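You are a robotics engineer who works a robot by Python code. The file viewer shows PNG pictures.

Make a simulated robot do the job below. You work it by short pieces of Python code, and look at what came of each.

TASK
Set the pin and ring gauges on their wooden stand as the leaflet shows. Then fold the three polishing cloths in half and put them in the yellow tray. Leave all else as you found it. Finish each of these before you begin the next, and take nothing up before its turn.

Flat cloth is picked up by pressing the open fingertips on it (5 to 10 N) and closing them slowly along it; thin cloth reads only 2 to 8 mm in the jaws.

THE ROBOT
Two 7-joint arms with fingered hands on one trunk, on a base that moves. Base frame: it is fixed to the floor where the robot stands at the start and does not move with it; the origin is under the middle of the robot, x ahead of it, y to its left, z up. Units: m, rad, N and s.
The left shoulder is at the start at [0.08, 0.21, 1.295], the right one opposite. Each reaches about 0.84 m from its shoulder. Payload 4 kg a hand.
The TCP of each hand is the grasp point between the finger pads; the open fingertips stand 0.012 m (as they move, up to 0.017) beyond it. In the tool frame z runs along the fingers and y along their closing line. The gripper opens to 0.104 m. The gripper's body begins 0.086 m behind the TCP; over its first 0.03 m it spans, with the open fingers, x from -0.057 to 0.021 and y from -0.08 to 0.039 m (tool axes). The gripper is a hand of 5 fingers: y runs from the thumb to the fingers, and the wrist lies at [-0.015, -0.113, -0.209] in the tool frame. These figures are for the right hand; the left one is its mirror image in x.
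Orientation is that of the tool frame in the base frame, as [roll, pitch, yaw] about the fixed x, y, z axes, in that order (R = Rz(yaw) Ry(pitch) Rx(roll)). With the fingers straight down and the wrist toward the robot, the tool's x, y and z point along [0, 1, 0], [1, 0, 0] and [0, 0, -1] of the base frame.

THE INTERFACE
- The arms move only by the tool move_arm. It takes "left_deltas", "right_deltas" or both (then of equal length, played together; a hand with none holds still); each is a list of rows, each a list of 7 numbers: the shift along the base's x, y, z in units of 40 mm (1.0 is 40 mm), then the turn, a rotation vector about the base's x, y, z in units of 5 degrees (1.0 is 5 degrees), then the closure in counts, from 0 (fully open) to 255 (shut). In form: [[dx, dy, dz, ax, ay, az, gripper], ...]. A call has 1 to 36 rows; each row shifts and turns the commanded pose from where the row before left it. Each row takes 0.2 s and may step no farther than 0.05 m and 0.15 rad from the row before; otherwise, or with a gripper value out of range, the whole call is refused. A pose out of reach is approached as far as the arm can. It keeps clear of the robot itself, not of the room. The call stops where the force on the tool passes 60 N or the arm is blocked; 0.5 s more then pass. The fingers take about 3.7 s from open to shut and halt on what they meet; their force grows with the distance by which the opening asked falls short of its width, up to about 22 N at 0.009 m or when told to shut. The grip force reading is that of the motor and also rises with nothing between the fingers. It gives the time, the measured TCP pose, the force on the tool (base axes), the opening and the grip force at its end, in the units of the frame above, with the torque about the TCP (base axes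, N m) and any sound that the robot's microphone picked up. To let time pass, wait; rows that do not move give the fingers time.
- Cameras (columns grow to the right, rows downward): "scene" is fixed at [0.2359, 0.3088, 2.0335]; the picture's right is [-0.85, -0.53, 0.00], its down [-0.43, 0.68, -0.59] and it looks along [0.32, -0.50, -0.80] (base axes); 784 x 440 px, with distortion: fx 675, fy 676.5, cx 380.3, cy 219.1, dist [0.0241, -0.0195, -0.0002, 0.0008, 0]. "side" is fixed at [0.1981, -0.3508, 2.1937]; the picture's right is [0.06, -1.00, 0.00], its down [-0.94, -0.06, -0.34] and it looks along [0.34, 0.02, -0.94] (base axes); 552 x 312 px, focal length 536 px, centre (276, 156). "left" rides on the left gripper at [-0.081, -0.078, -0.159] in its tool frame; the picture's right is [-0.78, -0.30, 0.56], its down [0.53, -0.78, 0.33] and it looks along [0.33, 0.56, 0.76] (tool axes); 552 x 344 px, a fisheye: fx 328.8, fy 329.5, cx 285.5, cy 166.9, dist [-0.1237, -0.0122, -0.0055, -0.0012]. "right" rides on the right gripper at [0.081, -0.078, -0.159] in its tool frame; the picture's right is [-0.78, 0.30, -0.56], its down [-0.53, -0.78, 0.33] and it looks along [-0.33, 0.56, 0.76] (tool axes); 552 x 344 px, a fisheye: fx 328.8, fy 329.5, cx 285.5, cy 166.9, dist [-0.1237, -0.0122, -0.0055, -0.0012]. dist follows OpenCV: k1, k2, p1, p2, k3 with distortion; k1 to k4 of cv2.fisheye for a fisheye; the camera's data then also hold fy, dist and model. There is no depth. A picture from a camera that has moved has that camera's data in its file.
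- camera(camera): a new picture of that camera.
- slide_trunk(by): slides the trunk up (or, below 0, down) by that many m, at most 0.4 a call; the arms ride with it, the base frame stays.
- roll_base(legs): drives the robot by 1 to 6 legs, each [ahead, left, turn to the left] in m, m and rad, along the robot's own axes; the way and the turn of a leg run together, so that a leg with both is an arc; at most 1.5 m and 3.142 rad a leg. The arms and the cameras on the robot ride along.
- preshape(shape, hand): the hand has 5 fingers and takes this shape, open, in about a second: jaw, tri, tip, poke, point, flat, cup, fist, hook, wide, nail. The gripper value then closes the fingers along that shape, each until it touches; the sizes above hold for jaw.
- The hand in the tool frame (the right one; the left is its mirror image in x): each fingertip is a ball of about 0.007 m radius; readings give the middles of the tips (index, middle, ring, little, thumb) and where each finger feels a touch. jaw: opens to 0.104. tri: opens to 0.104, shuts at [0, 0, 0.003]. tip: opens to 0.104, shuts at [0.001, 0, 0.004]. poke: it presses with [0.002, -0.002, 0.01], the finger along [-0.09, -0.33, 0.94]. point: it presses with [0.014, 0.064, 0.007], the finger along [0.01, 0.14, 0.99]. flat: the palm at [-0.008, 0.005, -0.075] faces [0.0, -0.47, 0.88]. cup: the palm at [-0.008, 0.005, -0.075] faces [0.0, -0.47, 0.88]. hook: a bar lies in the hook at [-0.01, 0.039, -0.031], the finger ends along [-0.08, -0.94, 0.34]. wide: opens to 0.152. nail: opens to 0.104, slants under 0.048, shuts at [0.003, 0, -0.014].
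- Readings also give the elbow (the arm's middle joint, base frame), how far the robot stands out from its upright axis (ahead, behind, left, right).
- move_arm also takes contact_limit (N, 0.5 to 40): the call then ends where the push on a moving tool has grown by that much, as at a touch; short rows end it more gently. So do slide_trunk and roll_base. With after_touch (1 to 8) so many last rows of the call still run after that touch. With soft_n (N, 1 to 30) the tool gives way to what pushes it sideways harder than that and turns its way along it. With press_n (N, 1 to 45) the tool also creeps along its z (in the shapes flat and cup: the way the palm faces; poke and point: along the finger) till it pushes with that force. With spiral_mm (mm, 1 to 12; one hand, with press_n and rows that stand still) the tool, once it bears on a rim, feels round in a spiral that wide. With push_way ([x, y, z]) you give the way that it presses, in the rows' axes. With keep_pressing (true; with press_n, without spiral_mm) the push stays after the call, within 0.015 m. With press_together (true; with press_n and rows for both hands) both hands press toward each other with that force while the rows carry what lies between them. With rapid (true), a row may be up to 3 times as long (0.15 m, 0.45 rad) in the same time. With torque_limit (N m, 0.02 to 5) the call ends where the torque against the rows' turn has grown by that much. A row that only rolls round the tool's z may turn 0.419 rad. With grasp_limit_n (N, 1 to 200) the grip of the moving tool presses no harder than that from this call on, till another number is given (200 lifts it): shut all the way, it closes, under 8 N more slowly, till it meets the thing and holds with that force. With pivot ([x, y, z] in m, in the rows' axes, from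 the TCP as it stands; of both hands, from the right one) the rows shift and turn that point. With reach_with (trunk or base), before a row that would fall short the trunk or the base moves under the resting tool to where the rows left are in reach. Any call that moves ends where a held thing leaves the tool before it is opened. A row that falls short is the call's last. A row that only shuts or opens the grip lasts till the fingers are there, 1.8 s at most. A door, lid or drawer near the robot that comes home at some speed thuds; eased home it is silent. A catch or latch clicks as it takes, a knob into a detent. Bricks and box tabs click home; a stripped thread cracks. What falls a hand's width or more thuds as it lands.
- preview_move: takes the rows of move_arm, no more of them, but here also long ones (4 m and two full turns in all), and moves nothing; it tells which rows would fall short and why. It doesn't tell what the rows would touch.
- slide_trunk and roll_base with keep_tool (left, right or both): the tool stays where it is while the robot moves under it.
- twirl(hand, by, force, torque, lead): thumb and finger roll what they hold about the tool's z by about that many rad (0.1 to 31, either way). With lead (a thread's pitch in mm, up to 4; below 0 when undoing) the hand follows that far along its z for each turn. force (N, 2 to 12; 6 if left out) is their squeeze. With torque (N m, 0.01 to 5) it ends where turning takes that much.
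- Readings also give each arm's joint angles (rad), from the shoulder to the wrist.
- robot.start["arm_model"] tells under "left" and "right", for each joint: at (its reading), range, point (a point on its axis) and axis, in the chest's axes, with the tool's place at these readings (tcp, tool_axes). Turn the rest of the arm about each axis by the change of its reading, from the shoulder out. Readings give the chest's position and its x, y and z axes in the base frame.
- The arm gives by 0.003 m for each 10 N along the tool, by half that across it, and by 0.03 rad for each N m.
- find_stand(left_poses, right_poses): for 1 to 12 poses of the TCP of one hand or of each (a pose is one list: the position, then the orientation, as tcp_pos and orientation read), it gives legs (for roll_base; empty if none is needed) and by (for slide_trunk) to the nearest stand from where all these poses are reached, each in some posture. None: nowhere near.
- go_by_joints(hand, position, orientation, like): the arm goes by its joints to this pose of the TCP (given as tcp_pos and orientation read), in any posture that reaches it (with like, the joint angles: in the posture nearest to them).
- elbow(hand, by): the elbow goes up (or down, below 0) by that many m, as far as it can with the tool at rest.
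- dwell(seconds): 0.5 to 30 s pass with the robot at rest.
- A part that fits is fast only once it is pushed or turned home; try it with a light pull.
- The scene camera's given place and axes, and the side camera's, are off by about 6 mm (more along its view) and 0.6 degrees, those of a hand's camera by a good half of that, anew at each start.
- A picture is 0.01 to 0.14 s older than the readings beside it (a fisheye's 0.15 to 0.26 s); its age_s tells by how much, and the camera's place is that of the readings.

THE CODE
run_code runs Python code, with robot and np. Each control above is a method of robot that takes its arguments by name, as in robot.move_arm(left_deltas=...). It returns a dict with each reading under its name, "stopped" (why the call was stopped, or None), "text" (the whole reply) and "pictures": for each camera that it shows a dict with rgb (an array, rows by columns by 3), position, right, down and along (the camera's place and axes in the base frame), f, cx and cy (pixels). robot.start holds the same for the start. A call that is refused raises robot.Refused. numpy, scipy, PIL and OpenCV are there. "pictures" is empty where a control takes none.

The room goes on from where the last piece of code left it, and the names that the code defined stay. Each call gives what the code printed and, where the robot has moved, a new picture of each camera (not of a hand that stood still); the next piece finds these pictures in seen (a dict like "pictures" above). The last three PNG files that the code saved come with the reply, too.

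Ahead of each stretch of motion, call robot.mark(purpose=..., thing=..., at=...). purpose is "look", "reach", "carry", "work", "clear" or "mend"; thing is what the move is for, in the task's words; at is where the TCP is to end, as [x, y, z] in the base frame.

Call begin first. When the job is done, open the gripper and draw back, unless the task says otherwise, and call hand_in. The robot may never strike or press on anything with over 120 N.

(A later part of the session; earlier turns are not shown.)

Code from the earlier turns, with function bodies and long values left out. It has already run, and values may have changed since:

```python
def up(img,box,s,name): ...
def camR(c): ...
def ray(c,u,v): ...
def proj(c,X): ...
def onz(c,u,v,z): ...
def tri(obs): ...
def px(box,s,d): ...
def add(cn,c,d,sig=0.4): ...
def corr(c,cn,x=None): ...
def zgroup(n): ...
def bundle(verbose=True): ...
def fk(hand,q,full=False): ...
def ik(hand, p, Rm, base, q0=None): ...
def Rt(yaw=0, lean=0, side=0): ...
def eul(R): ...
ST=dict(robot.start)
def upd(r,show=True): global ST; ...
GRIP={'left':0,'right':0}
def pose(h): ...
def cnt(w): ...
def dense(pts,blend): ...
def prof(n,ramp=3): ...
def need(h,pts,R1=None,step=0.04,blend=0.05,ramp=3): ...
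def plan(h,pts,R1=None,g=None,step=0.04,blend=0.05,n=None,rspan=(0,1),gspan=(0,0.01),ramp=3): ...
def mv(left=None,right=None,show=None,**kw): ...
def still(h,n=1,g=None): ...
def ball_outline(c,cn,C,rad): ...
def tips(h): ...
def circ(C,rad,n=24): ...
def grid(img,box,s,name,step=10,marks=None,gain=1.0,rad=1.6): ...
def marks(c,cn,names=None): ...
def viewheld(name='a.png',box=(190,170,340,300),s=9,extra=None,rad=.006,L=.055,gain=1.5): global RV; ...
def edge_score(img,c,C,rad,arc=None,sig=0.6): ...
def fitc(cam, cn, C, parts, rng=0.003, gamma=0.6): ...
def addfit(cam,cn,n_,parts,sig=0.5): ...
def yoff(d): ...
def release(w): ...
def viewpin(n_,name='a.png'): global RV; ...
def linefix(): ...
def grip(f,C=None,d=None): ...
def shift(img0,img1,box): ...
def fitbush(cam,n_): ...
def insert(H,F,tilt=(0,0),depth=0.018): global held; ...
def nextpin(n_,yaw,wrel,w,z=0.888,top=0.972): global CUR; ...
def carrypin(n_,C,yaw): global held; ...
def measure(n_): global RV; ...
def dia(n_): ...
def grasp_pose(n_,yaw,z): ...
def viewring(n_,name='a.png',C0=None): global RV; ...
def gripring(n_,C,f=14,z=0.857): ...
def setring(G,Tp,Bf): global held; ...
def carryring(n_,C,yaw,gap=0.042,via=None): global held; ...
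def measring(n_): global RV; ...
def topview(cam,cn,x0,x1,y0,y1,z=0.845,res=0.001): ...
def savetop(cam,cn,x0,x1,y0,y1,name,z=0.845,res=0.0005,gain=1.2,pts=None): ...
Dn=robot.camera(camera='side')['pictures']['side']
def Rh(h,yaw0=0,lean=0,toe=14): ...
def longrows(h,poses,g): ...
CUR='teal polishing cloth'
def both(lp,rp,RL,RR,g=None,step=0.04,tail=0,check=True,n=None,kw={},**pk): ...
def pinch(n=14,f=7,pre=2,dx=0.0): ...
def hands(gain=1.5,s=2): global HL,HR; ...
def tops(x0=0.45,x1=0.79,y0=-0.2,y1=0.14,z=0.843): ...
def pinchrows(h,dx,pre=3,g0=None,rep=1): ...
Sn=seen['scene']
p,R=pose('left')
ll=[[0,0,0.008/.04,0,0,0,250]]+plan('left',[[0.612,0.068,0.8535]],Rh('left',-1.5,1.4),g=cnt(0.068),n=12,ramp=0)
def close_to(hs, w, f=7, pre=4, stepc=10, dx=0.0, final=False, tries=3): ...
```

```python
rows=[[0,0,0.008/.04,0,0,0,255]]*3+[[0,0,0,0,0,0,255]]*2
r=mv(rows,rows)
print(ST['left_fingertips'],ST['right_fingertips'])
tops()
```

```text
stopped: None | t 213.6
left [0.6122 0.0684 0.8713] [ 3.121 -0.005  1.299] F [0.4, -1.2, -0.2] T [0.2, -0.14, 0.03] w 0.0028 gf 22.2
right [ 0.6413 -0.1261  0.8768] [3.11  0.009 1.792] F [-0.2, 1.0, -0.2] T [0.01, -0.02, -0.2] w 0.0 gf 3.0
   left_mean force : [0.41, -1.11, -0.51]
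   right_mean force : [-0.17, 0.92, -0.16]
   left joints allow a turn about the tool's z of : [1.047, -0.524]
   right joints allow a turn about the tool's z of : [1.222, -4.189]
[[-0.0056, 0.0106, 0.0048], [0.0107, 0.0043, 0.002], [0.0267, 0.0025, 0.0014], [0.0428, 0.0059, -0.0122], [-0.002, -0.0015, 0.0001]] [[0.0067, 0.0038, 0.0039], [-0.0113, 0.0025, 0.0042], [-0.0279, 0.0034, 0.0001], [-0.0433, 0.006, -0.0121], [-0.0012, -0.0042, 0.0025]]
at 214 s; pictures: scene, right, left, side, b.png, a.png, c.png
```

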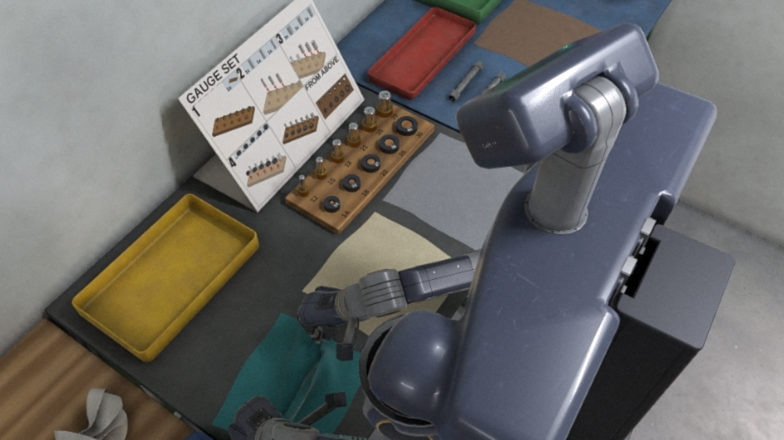

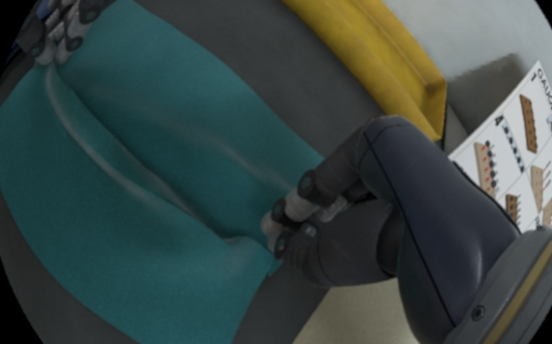

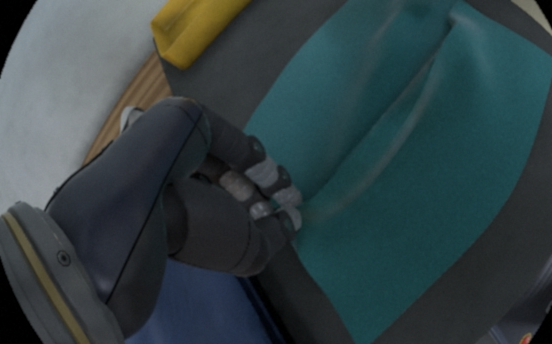

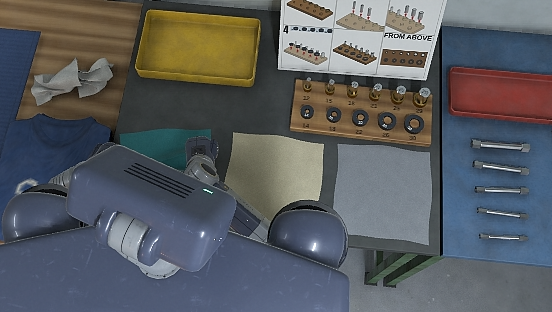

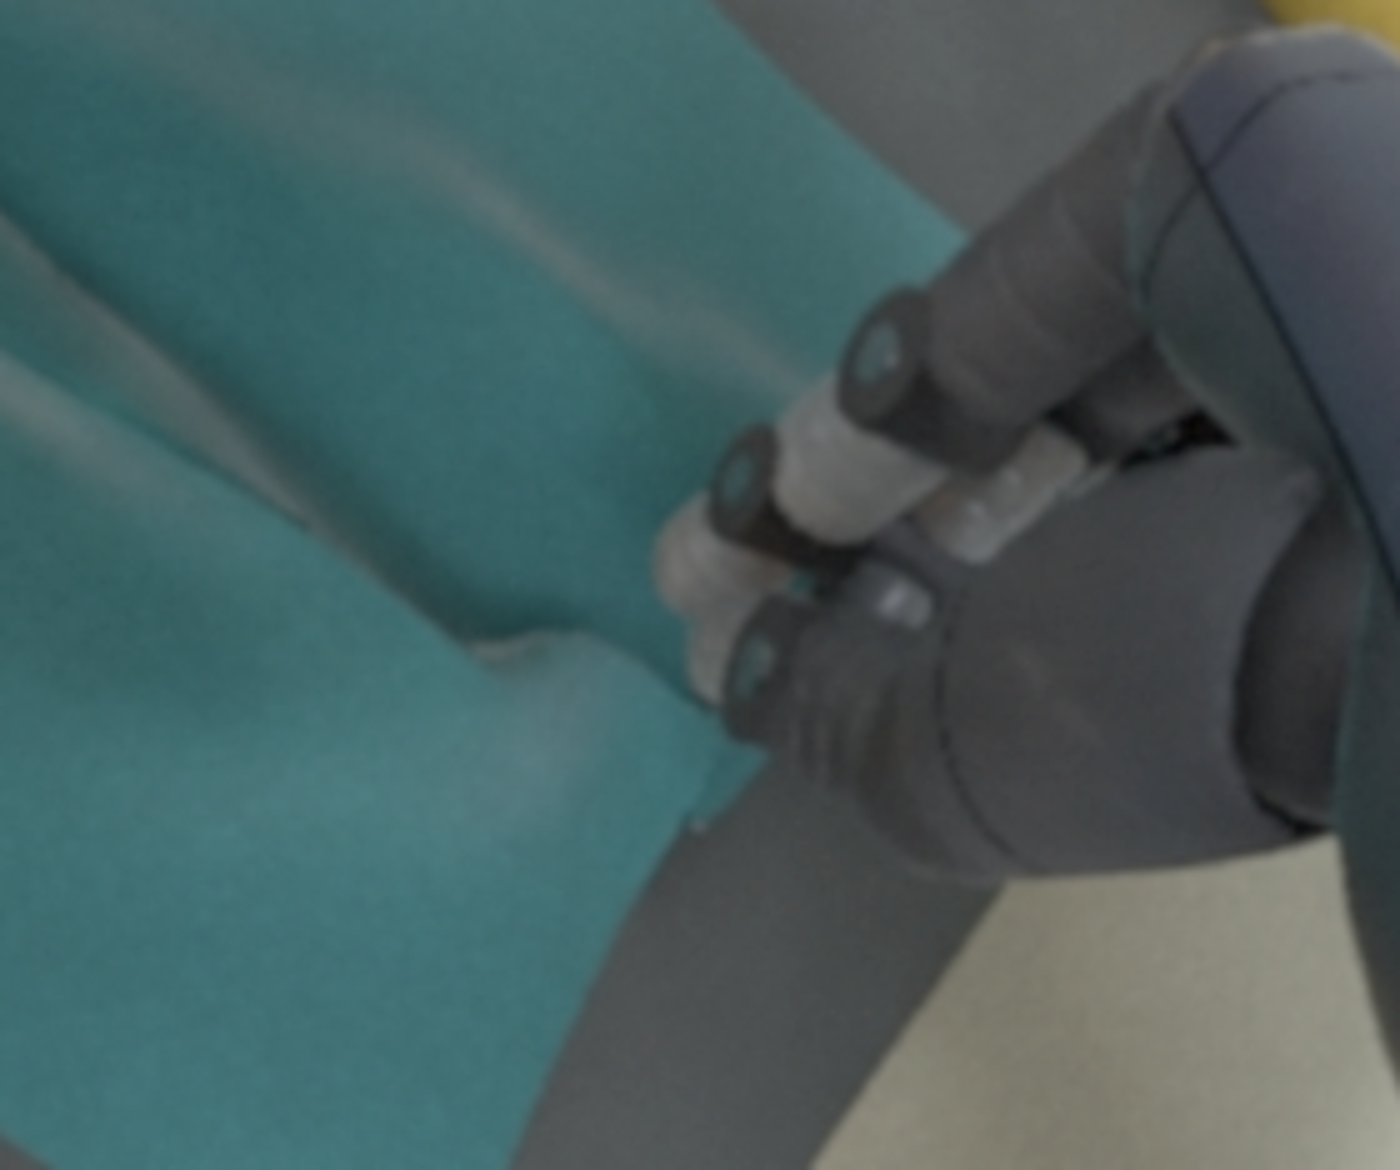

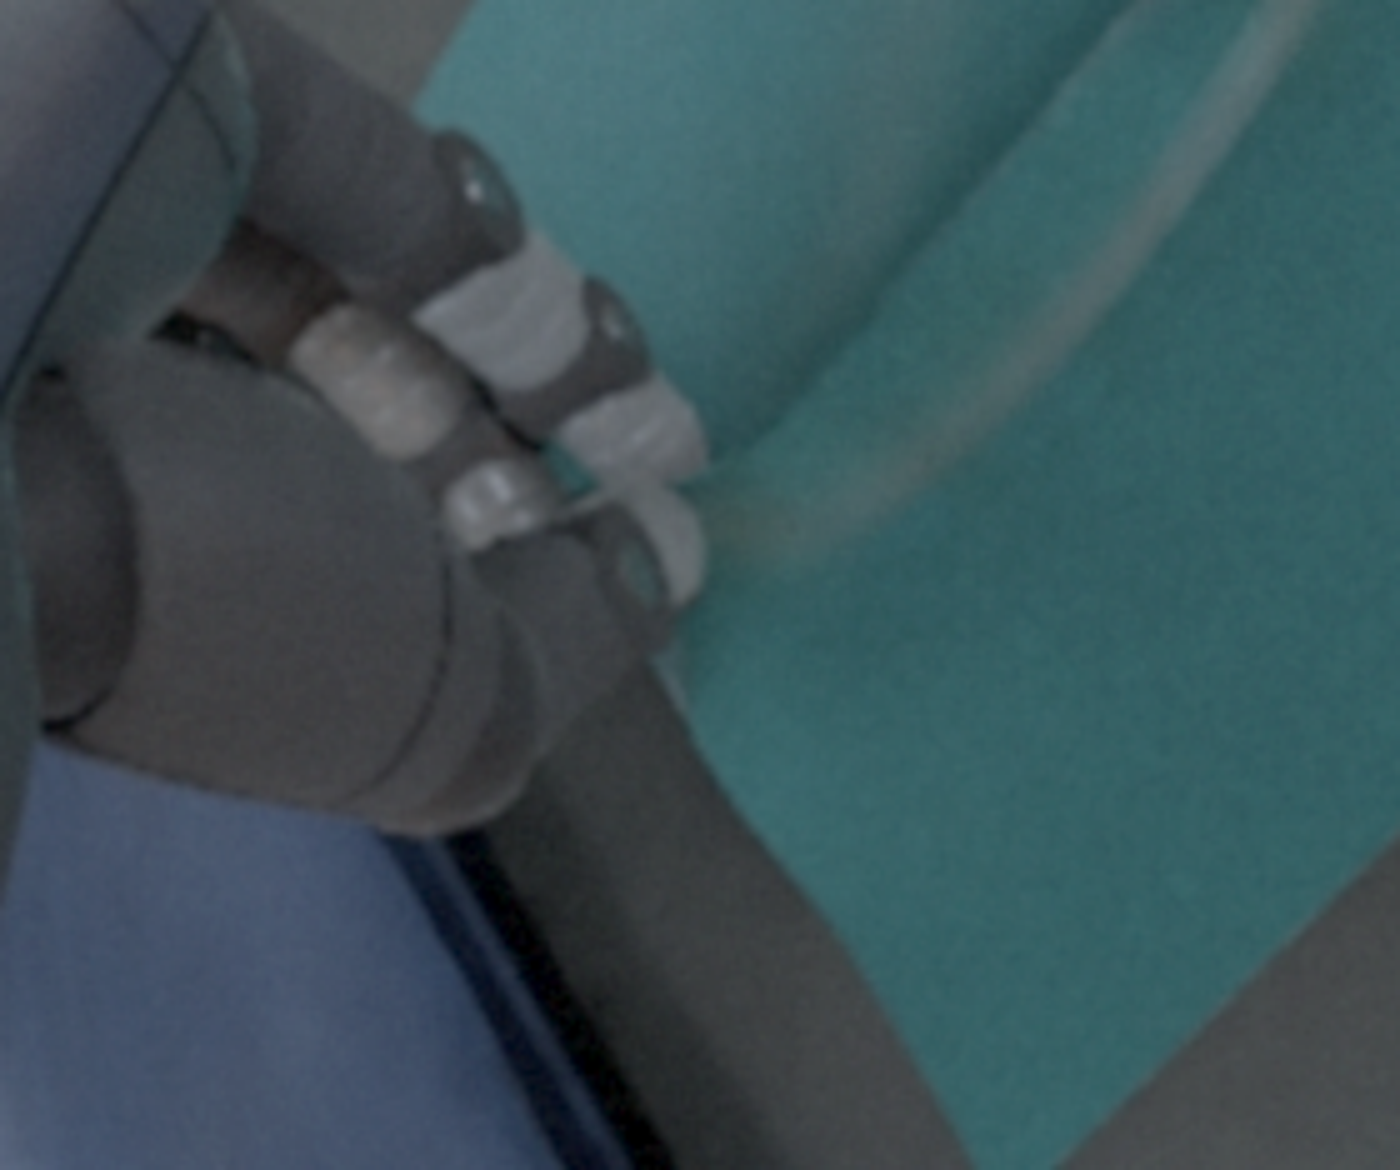

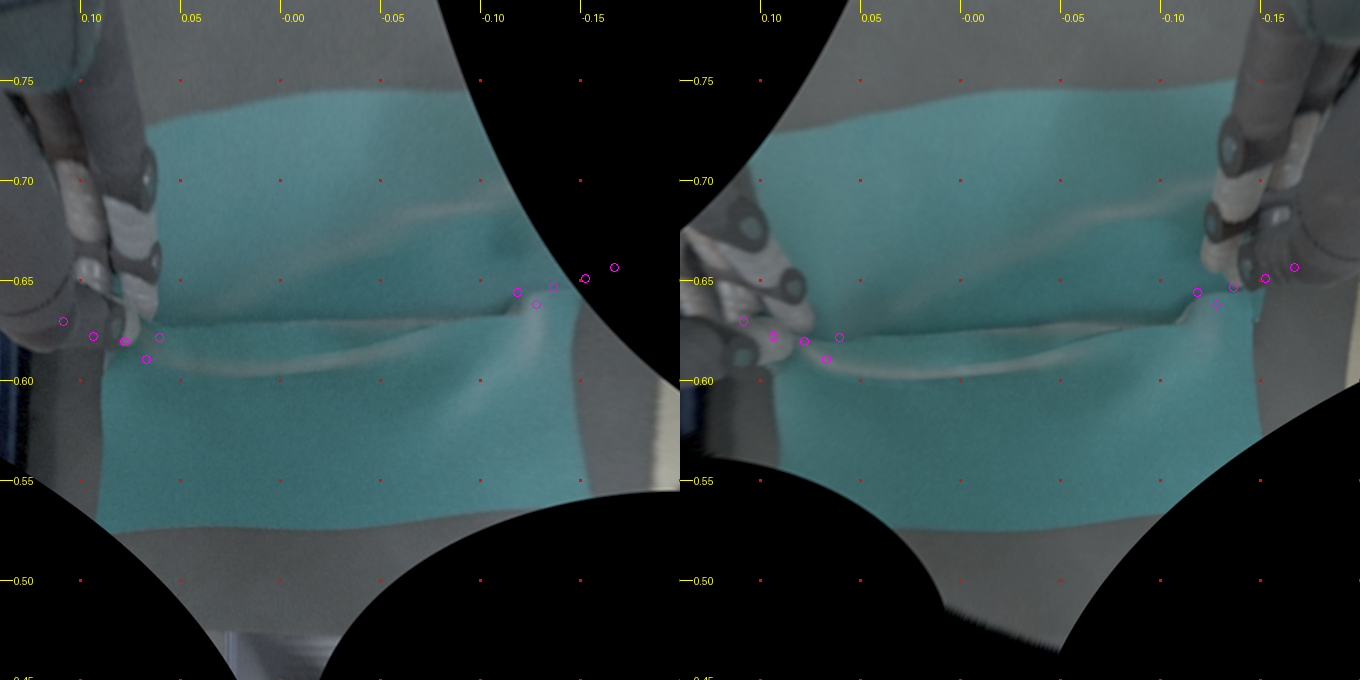

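```python
robot.mark(purpose='mend',thing=CUR,at=[0.634,-0.122,0.852])
GRIP['right']=255
rr=plan('right',[[0.634,-0.122,0.877],[0.634,-0.122,0.860]],Rh('right',-1.5,1.0),g=cnt(0.064),n=13,ramp=0,blend=0.002)
rr=[[-0.007/8/.04,0.004/8/.04,0]+[v*13/8 for v in rr[0][3:6]]+[round(cnt(0.064))]]*8+[[0,0,-0.017/4/.04,0,0,0,round(cnt(0.064))]]*4
r=mv(right=rr)
robot.mark(purpose='work',thing=CUR,at=[0.634,-0.122,0.852])
r=close_to(['right'],0,pre=5)
print(ST['right_fingertips'])
tops()
```

```text
stopped: None | t 216.6
right [ 0.6341 -0.122   0.8597] [3.122 0.003 1.792] F [-0.1, 2.1, 2.6] T [-0.23, 0.2, 0.04] w 0.0631 gf 0.1
   right joints allow a turn about the tool's z of : [1.222, -4.014]
stopped: None | t 224.1
right [ 0.6361 -0.1212  0.8514] [3.115 0.003 1.792] F [1.2, 1.6, 6.6] T [-0.06, -0.08, -0.05] w 0.0113 gf 22.3
   left_mean force : [0.61, -1.44, -0.09]
   right_mean force : [0.27, 1.81, 5.65]
   right_touch : [[0.0093, 0.0121, 0.0108], None, None, None, None]
   right joints allow a turn about the tool's z of : [2.793, -4.014]
[[0.0054, 0.0121, 0.0031], [-0.011, 0.013, 0.003], [-0.0273, 0.0086, -0.0001], [-0.0431, 0.0112, -0.0124], [0.0014, -0.001, -0.0011]]
at 224 s; pictures: scene, right, side, b.png, a.png, c.png
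```

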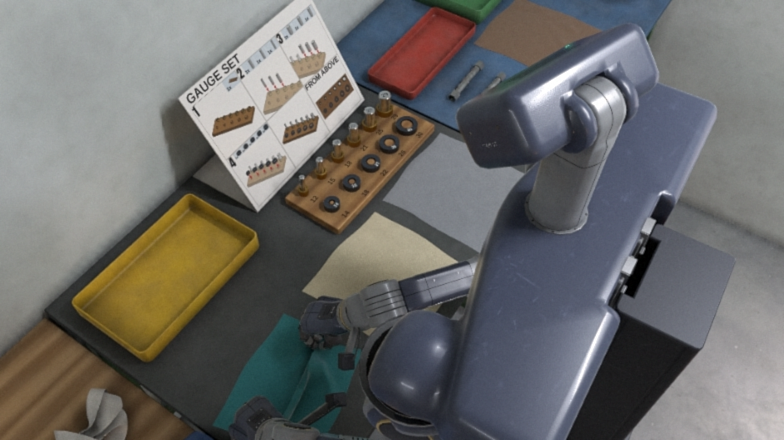

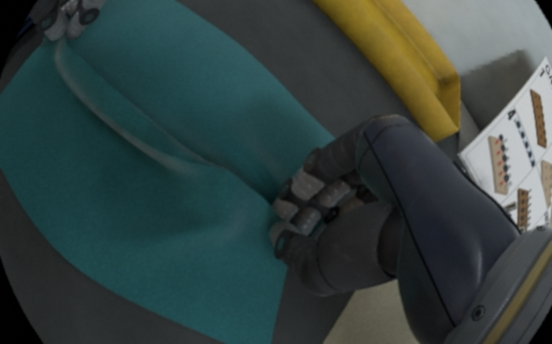

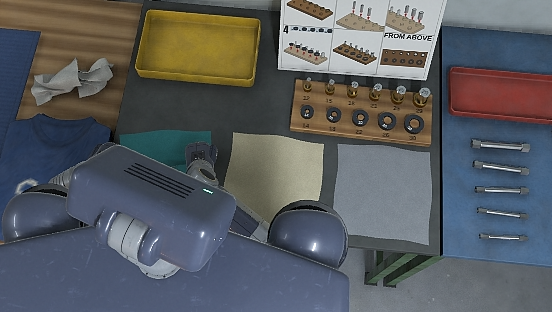

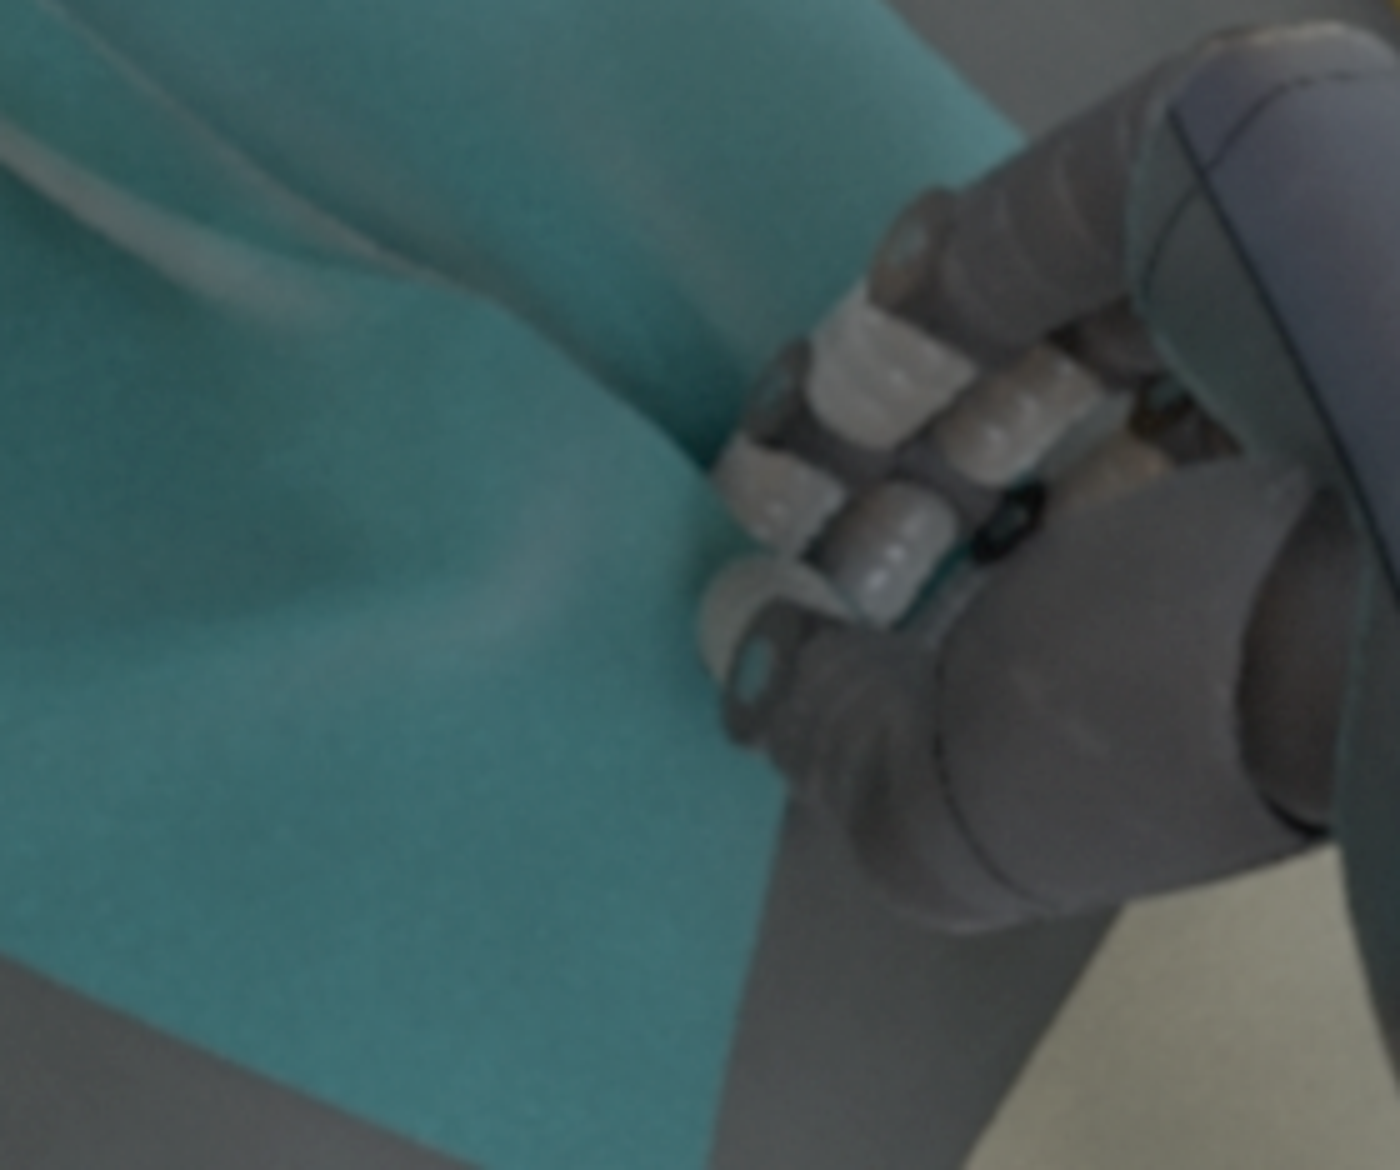

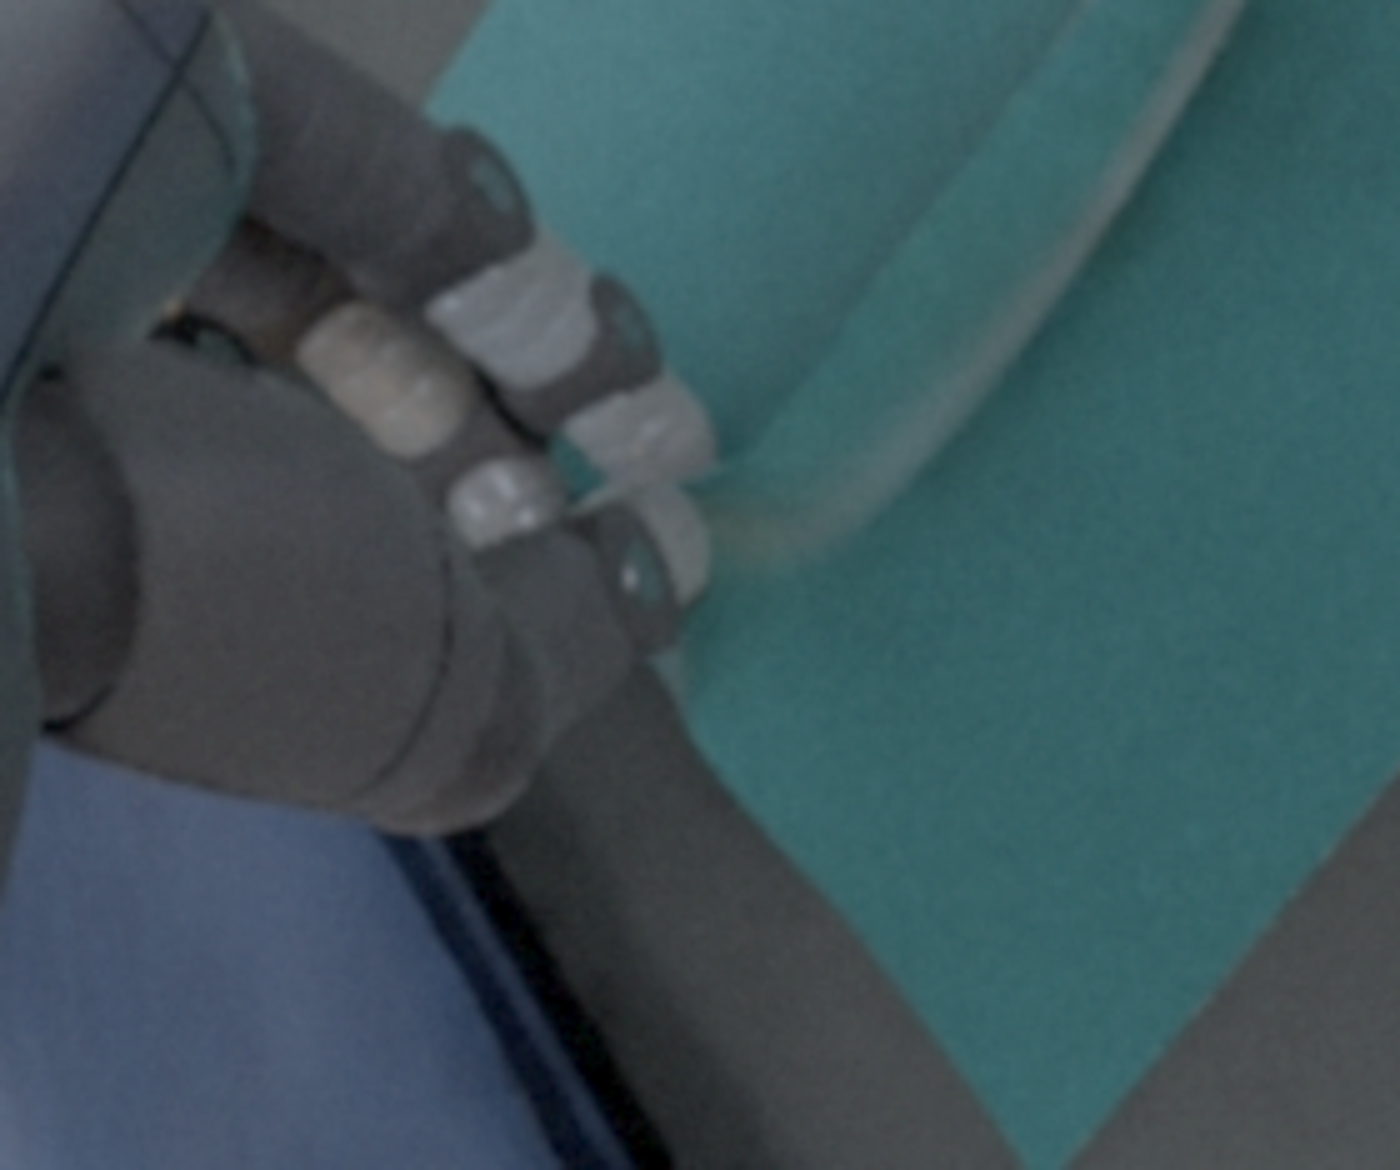

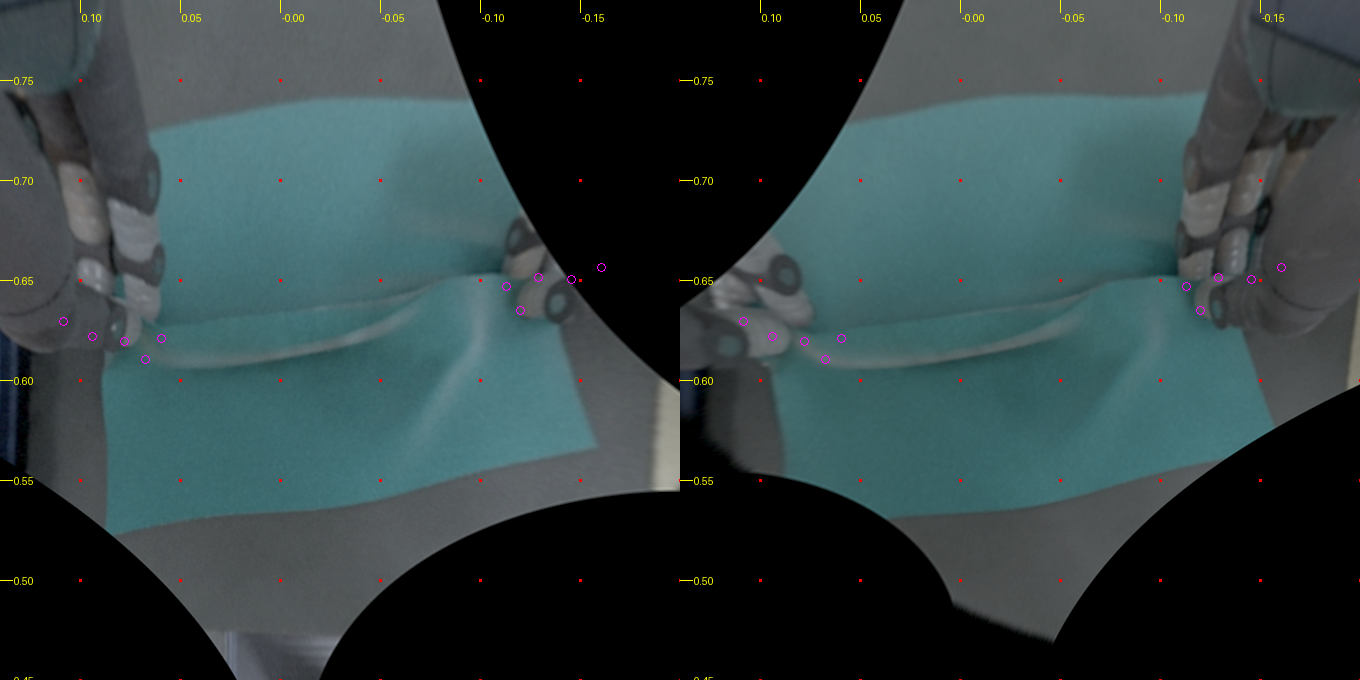

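```python
robot.mark(purpose='work',thing=CUR,at=[0.70,-0.122,0.99])
r=both([[0.62,0.068,0.90],[0.70,0.068,0.985]],[[0.636,-0.122,0.90],[0.70,-0.122,0.988]],Rh('left',-1.5,8),Rh('right',-1.5,8),step=0.018,tail=3,blend=0.03)
print(ST['left_fingertips'],ST['right_fingertips'])
def look(box=(190,280,400,440)):
    global HL,HR,Sn,Dn
    HL=robot.camera(camera='left')['pictures']['left']; HR=robot.camera(camera='right')['pictures']['right']
    Sn=robot.camera(camera='scene')['pictures']['scene']; Dn=robot.camera(camera='side')['pictures']['side']
    grid(HL['rgb'],(170,0,552,344),3,'a.png',gain=1.7,step=20); grid(HR['rgb'],(0,0,400,344),3,'b.png',gain=1.7,step=20)
    grid(Sn['rgb'],box,6,'c.png',gain=1.6,step=20)
look()
```

```text
stopped: None | t 227.8
left [0.7    0.0681 0.9849] [ 3.012 -0.033  1.303] F [0.1, -1.4, -0.4] T [0.18, 0.01, 0.24] w 0.0026 gf 21.6
right [ 0.6979 -0.1222  0.9846] [3.016 0.033 1.788] F [0.3, -0.1, 0.7] T [0.17, 0.19, 0.04] w 0.0012 gf 21.8
   left_mean force : [0.0, -1.36, -0.47]
   right_mean force : [0.31, 0.01, 0.68]
   left joints allow a turn about the tool's z of : [3.665, -1.745]
   right joints allow a turn about the tool's z of : [2.967, -4.014]
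[[-0.0069, 0.0106, 0.0053], [0.0107, 0.0043, 0.002], [0.0267, 0.0025, 0.0014], [0.0428, 0.0059, -0.0122], [-0.002, -0.0015, 0.0001]] [[0.0092, 0.0121, 0.0051], [-0.0109, 0.0051, 0.002], [-0.0271, 0.0036, -0.0001], [-0.0434, 0.006, -0.0119], [0.003, 0.0006, -0.0007]]
at 228 s; pictures: scene, right, left, side, a.png, b.png, c.png
```

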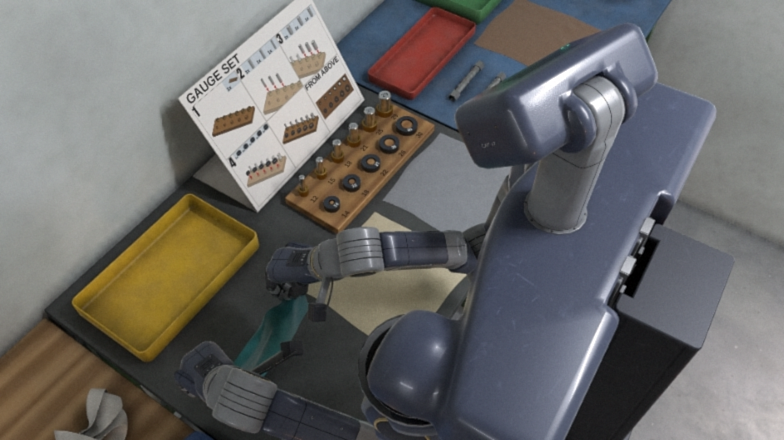

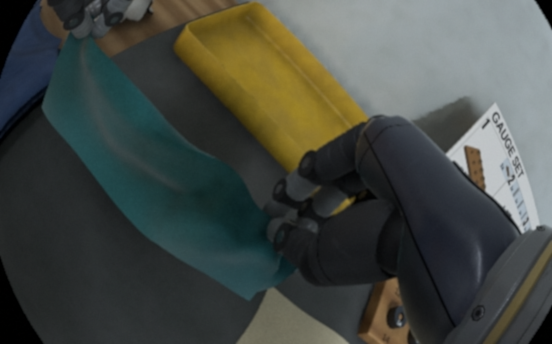

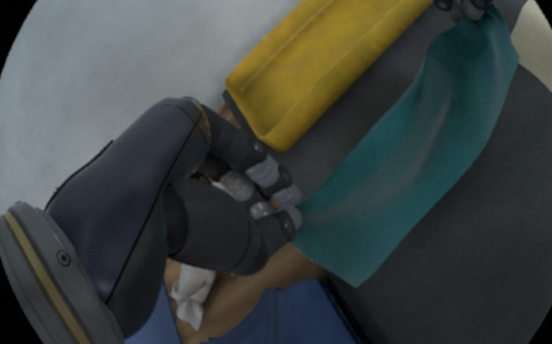

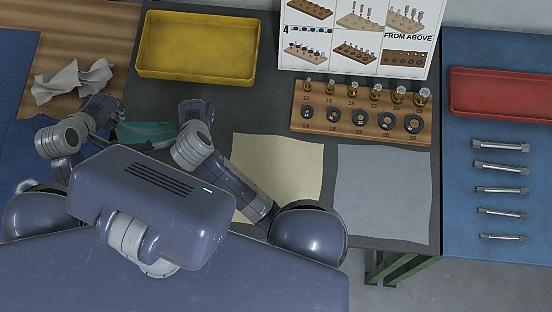

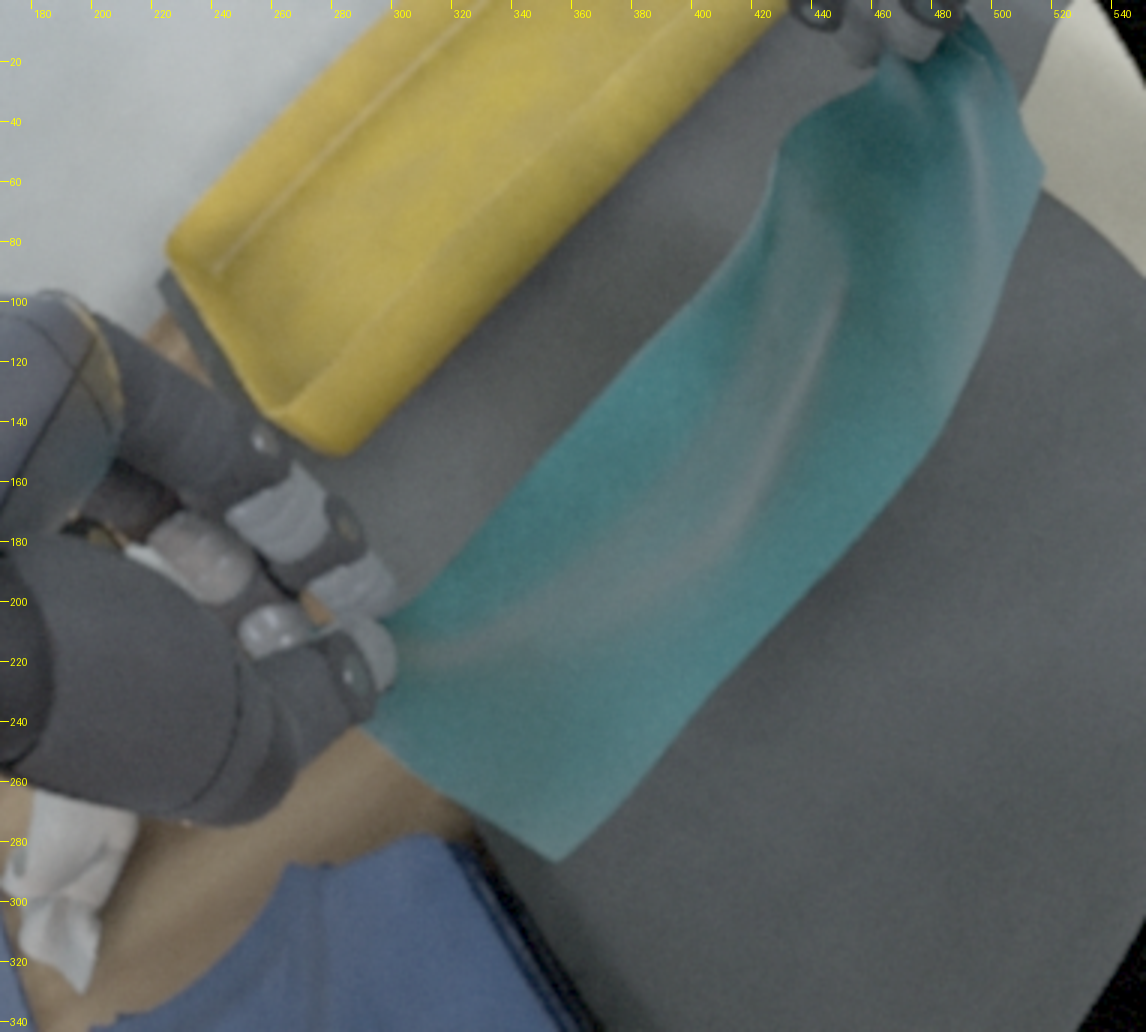

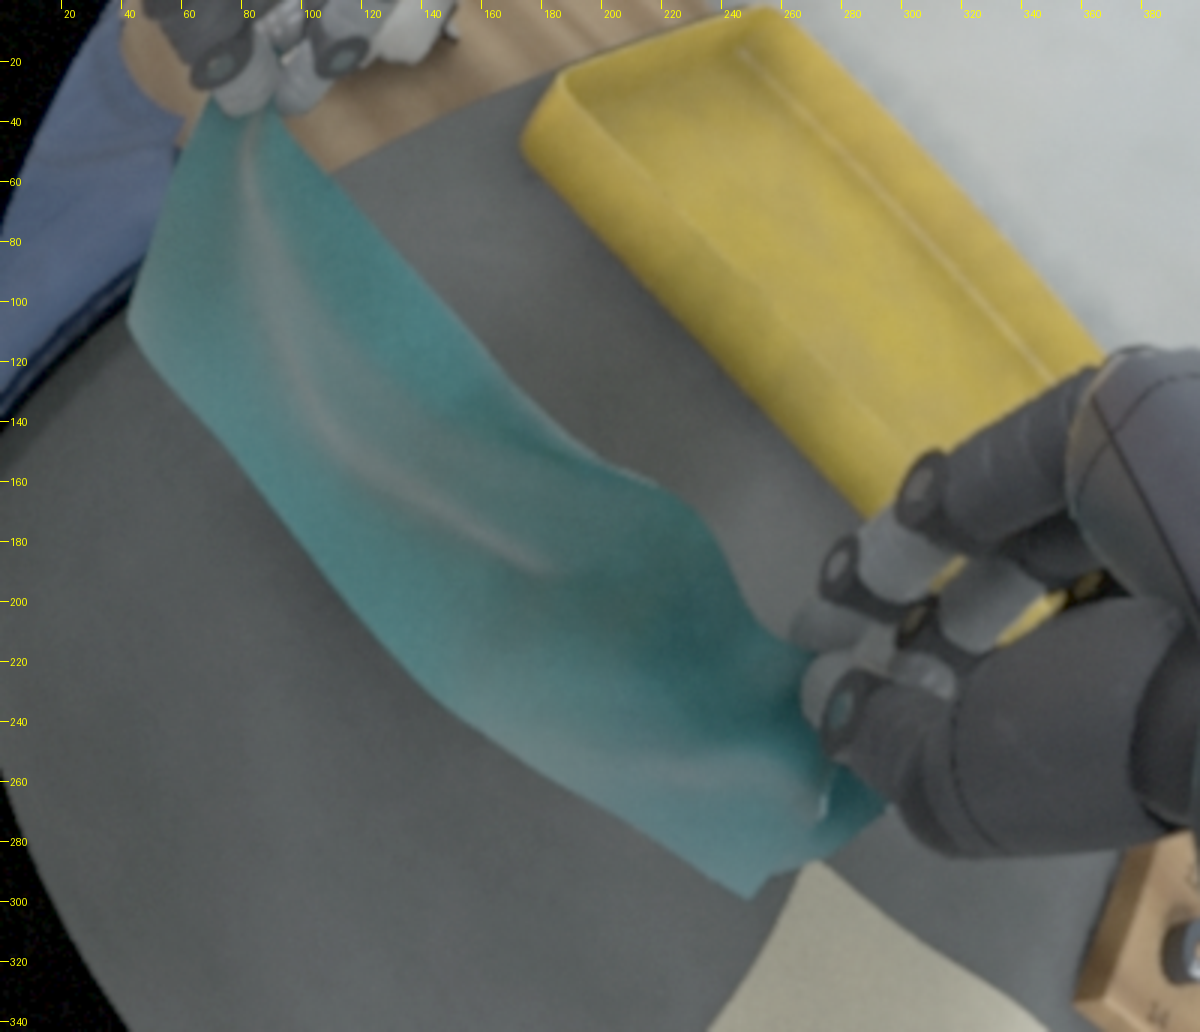

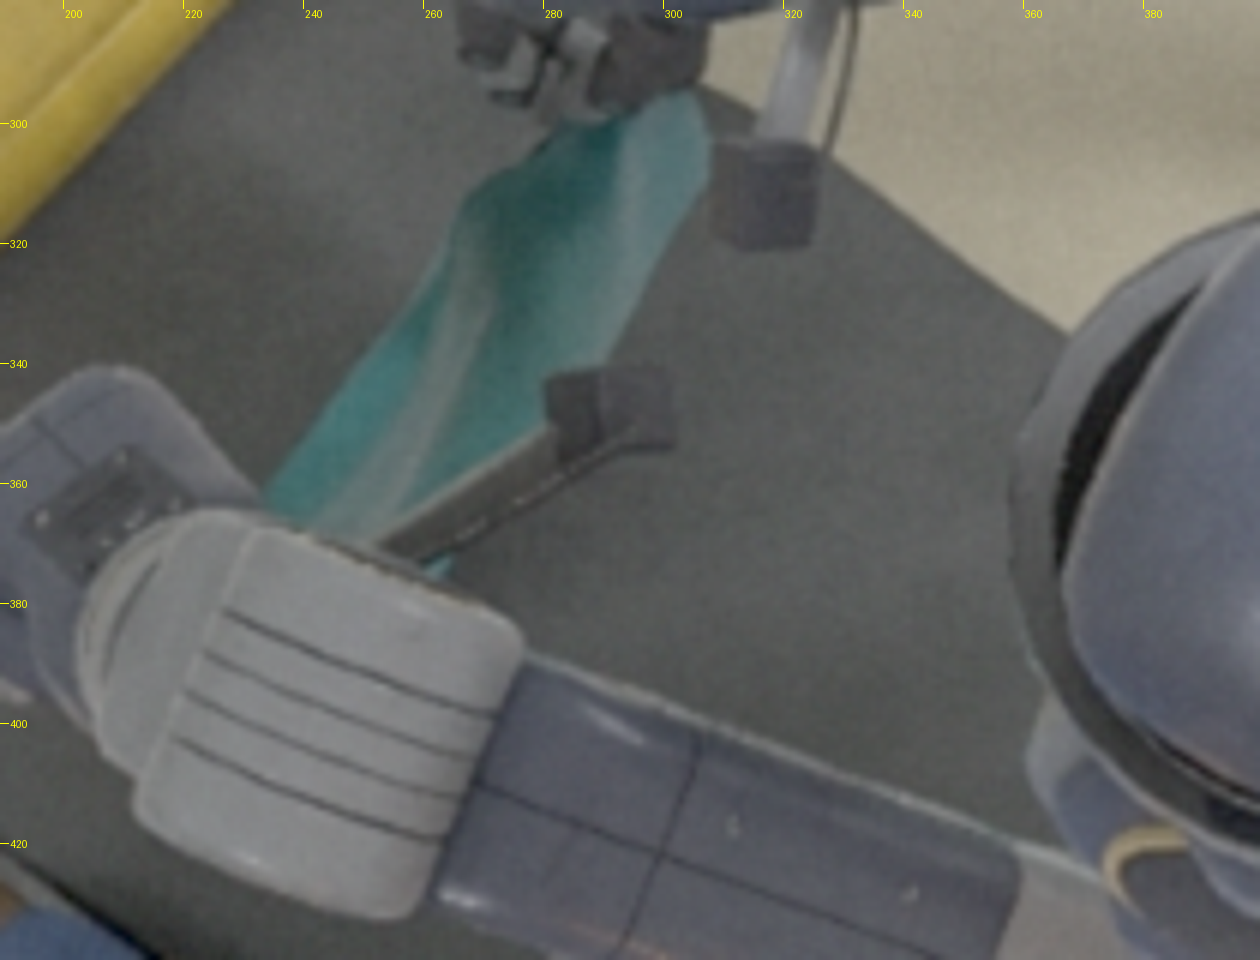

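```python
cl,cr,cs,cd=corr(HL,'left'),corr(HR,'right'),corr(Sn,'scene'),corr(Dn,'side')
NL=tri([(cl,355,286.5),(cr,42,106)]); NR=tri([(cl,517,57),(cr,249,299)])
print(NL,NR)
for h,c_ in (('left',NL[0]),('right',NR[0])):
    T=tips(h); m=(T[0]+T[4])/2; print(h,m,np.linalg.norm(m-c_),m-c_)
print('bump',tri([(cl,430,47),(cr,228,165),(cs,267,312)]))
grid(Dn['rgb'],(80,80,240,180),9,'a.png',gain=1.6,step=10)
```

```text
(array([0.6766, 0.09  , 0.8877]), array([0.04, 0.01])) (array([ 0.6856, -0.1612,  0.9049]), array([0.7 , 0.79]))
left [0.7035 0.0626 0.9827] 0.10247191399682228 [ 0.0269 -0.0274  0.095 ]
right [ 0.703  -0.1149  0.983 ] 0.09242387594779675 [0.0174 0.0463 0.0781]
bump (array([ 0.7108, -0.0737,  0.9805]), array([2.92, 2.55, 1.84]))
at 228 s; pictures: a.png
```

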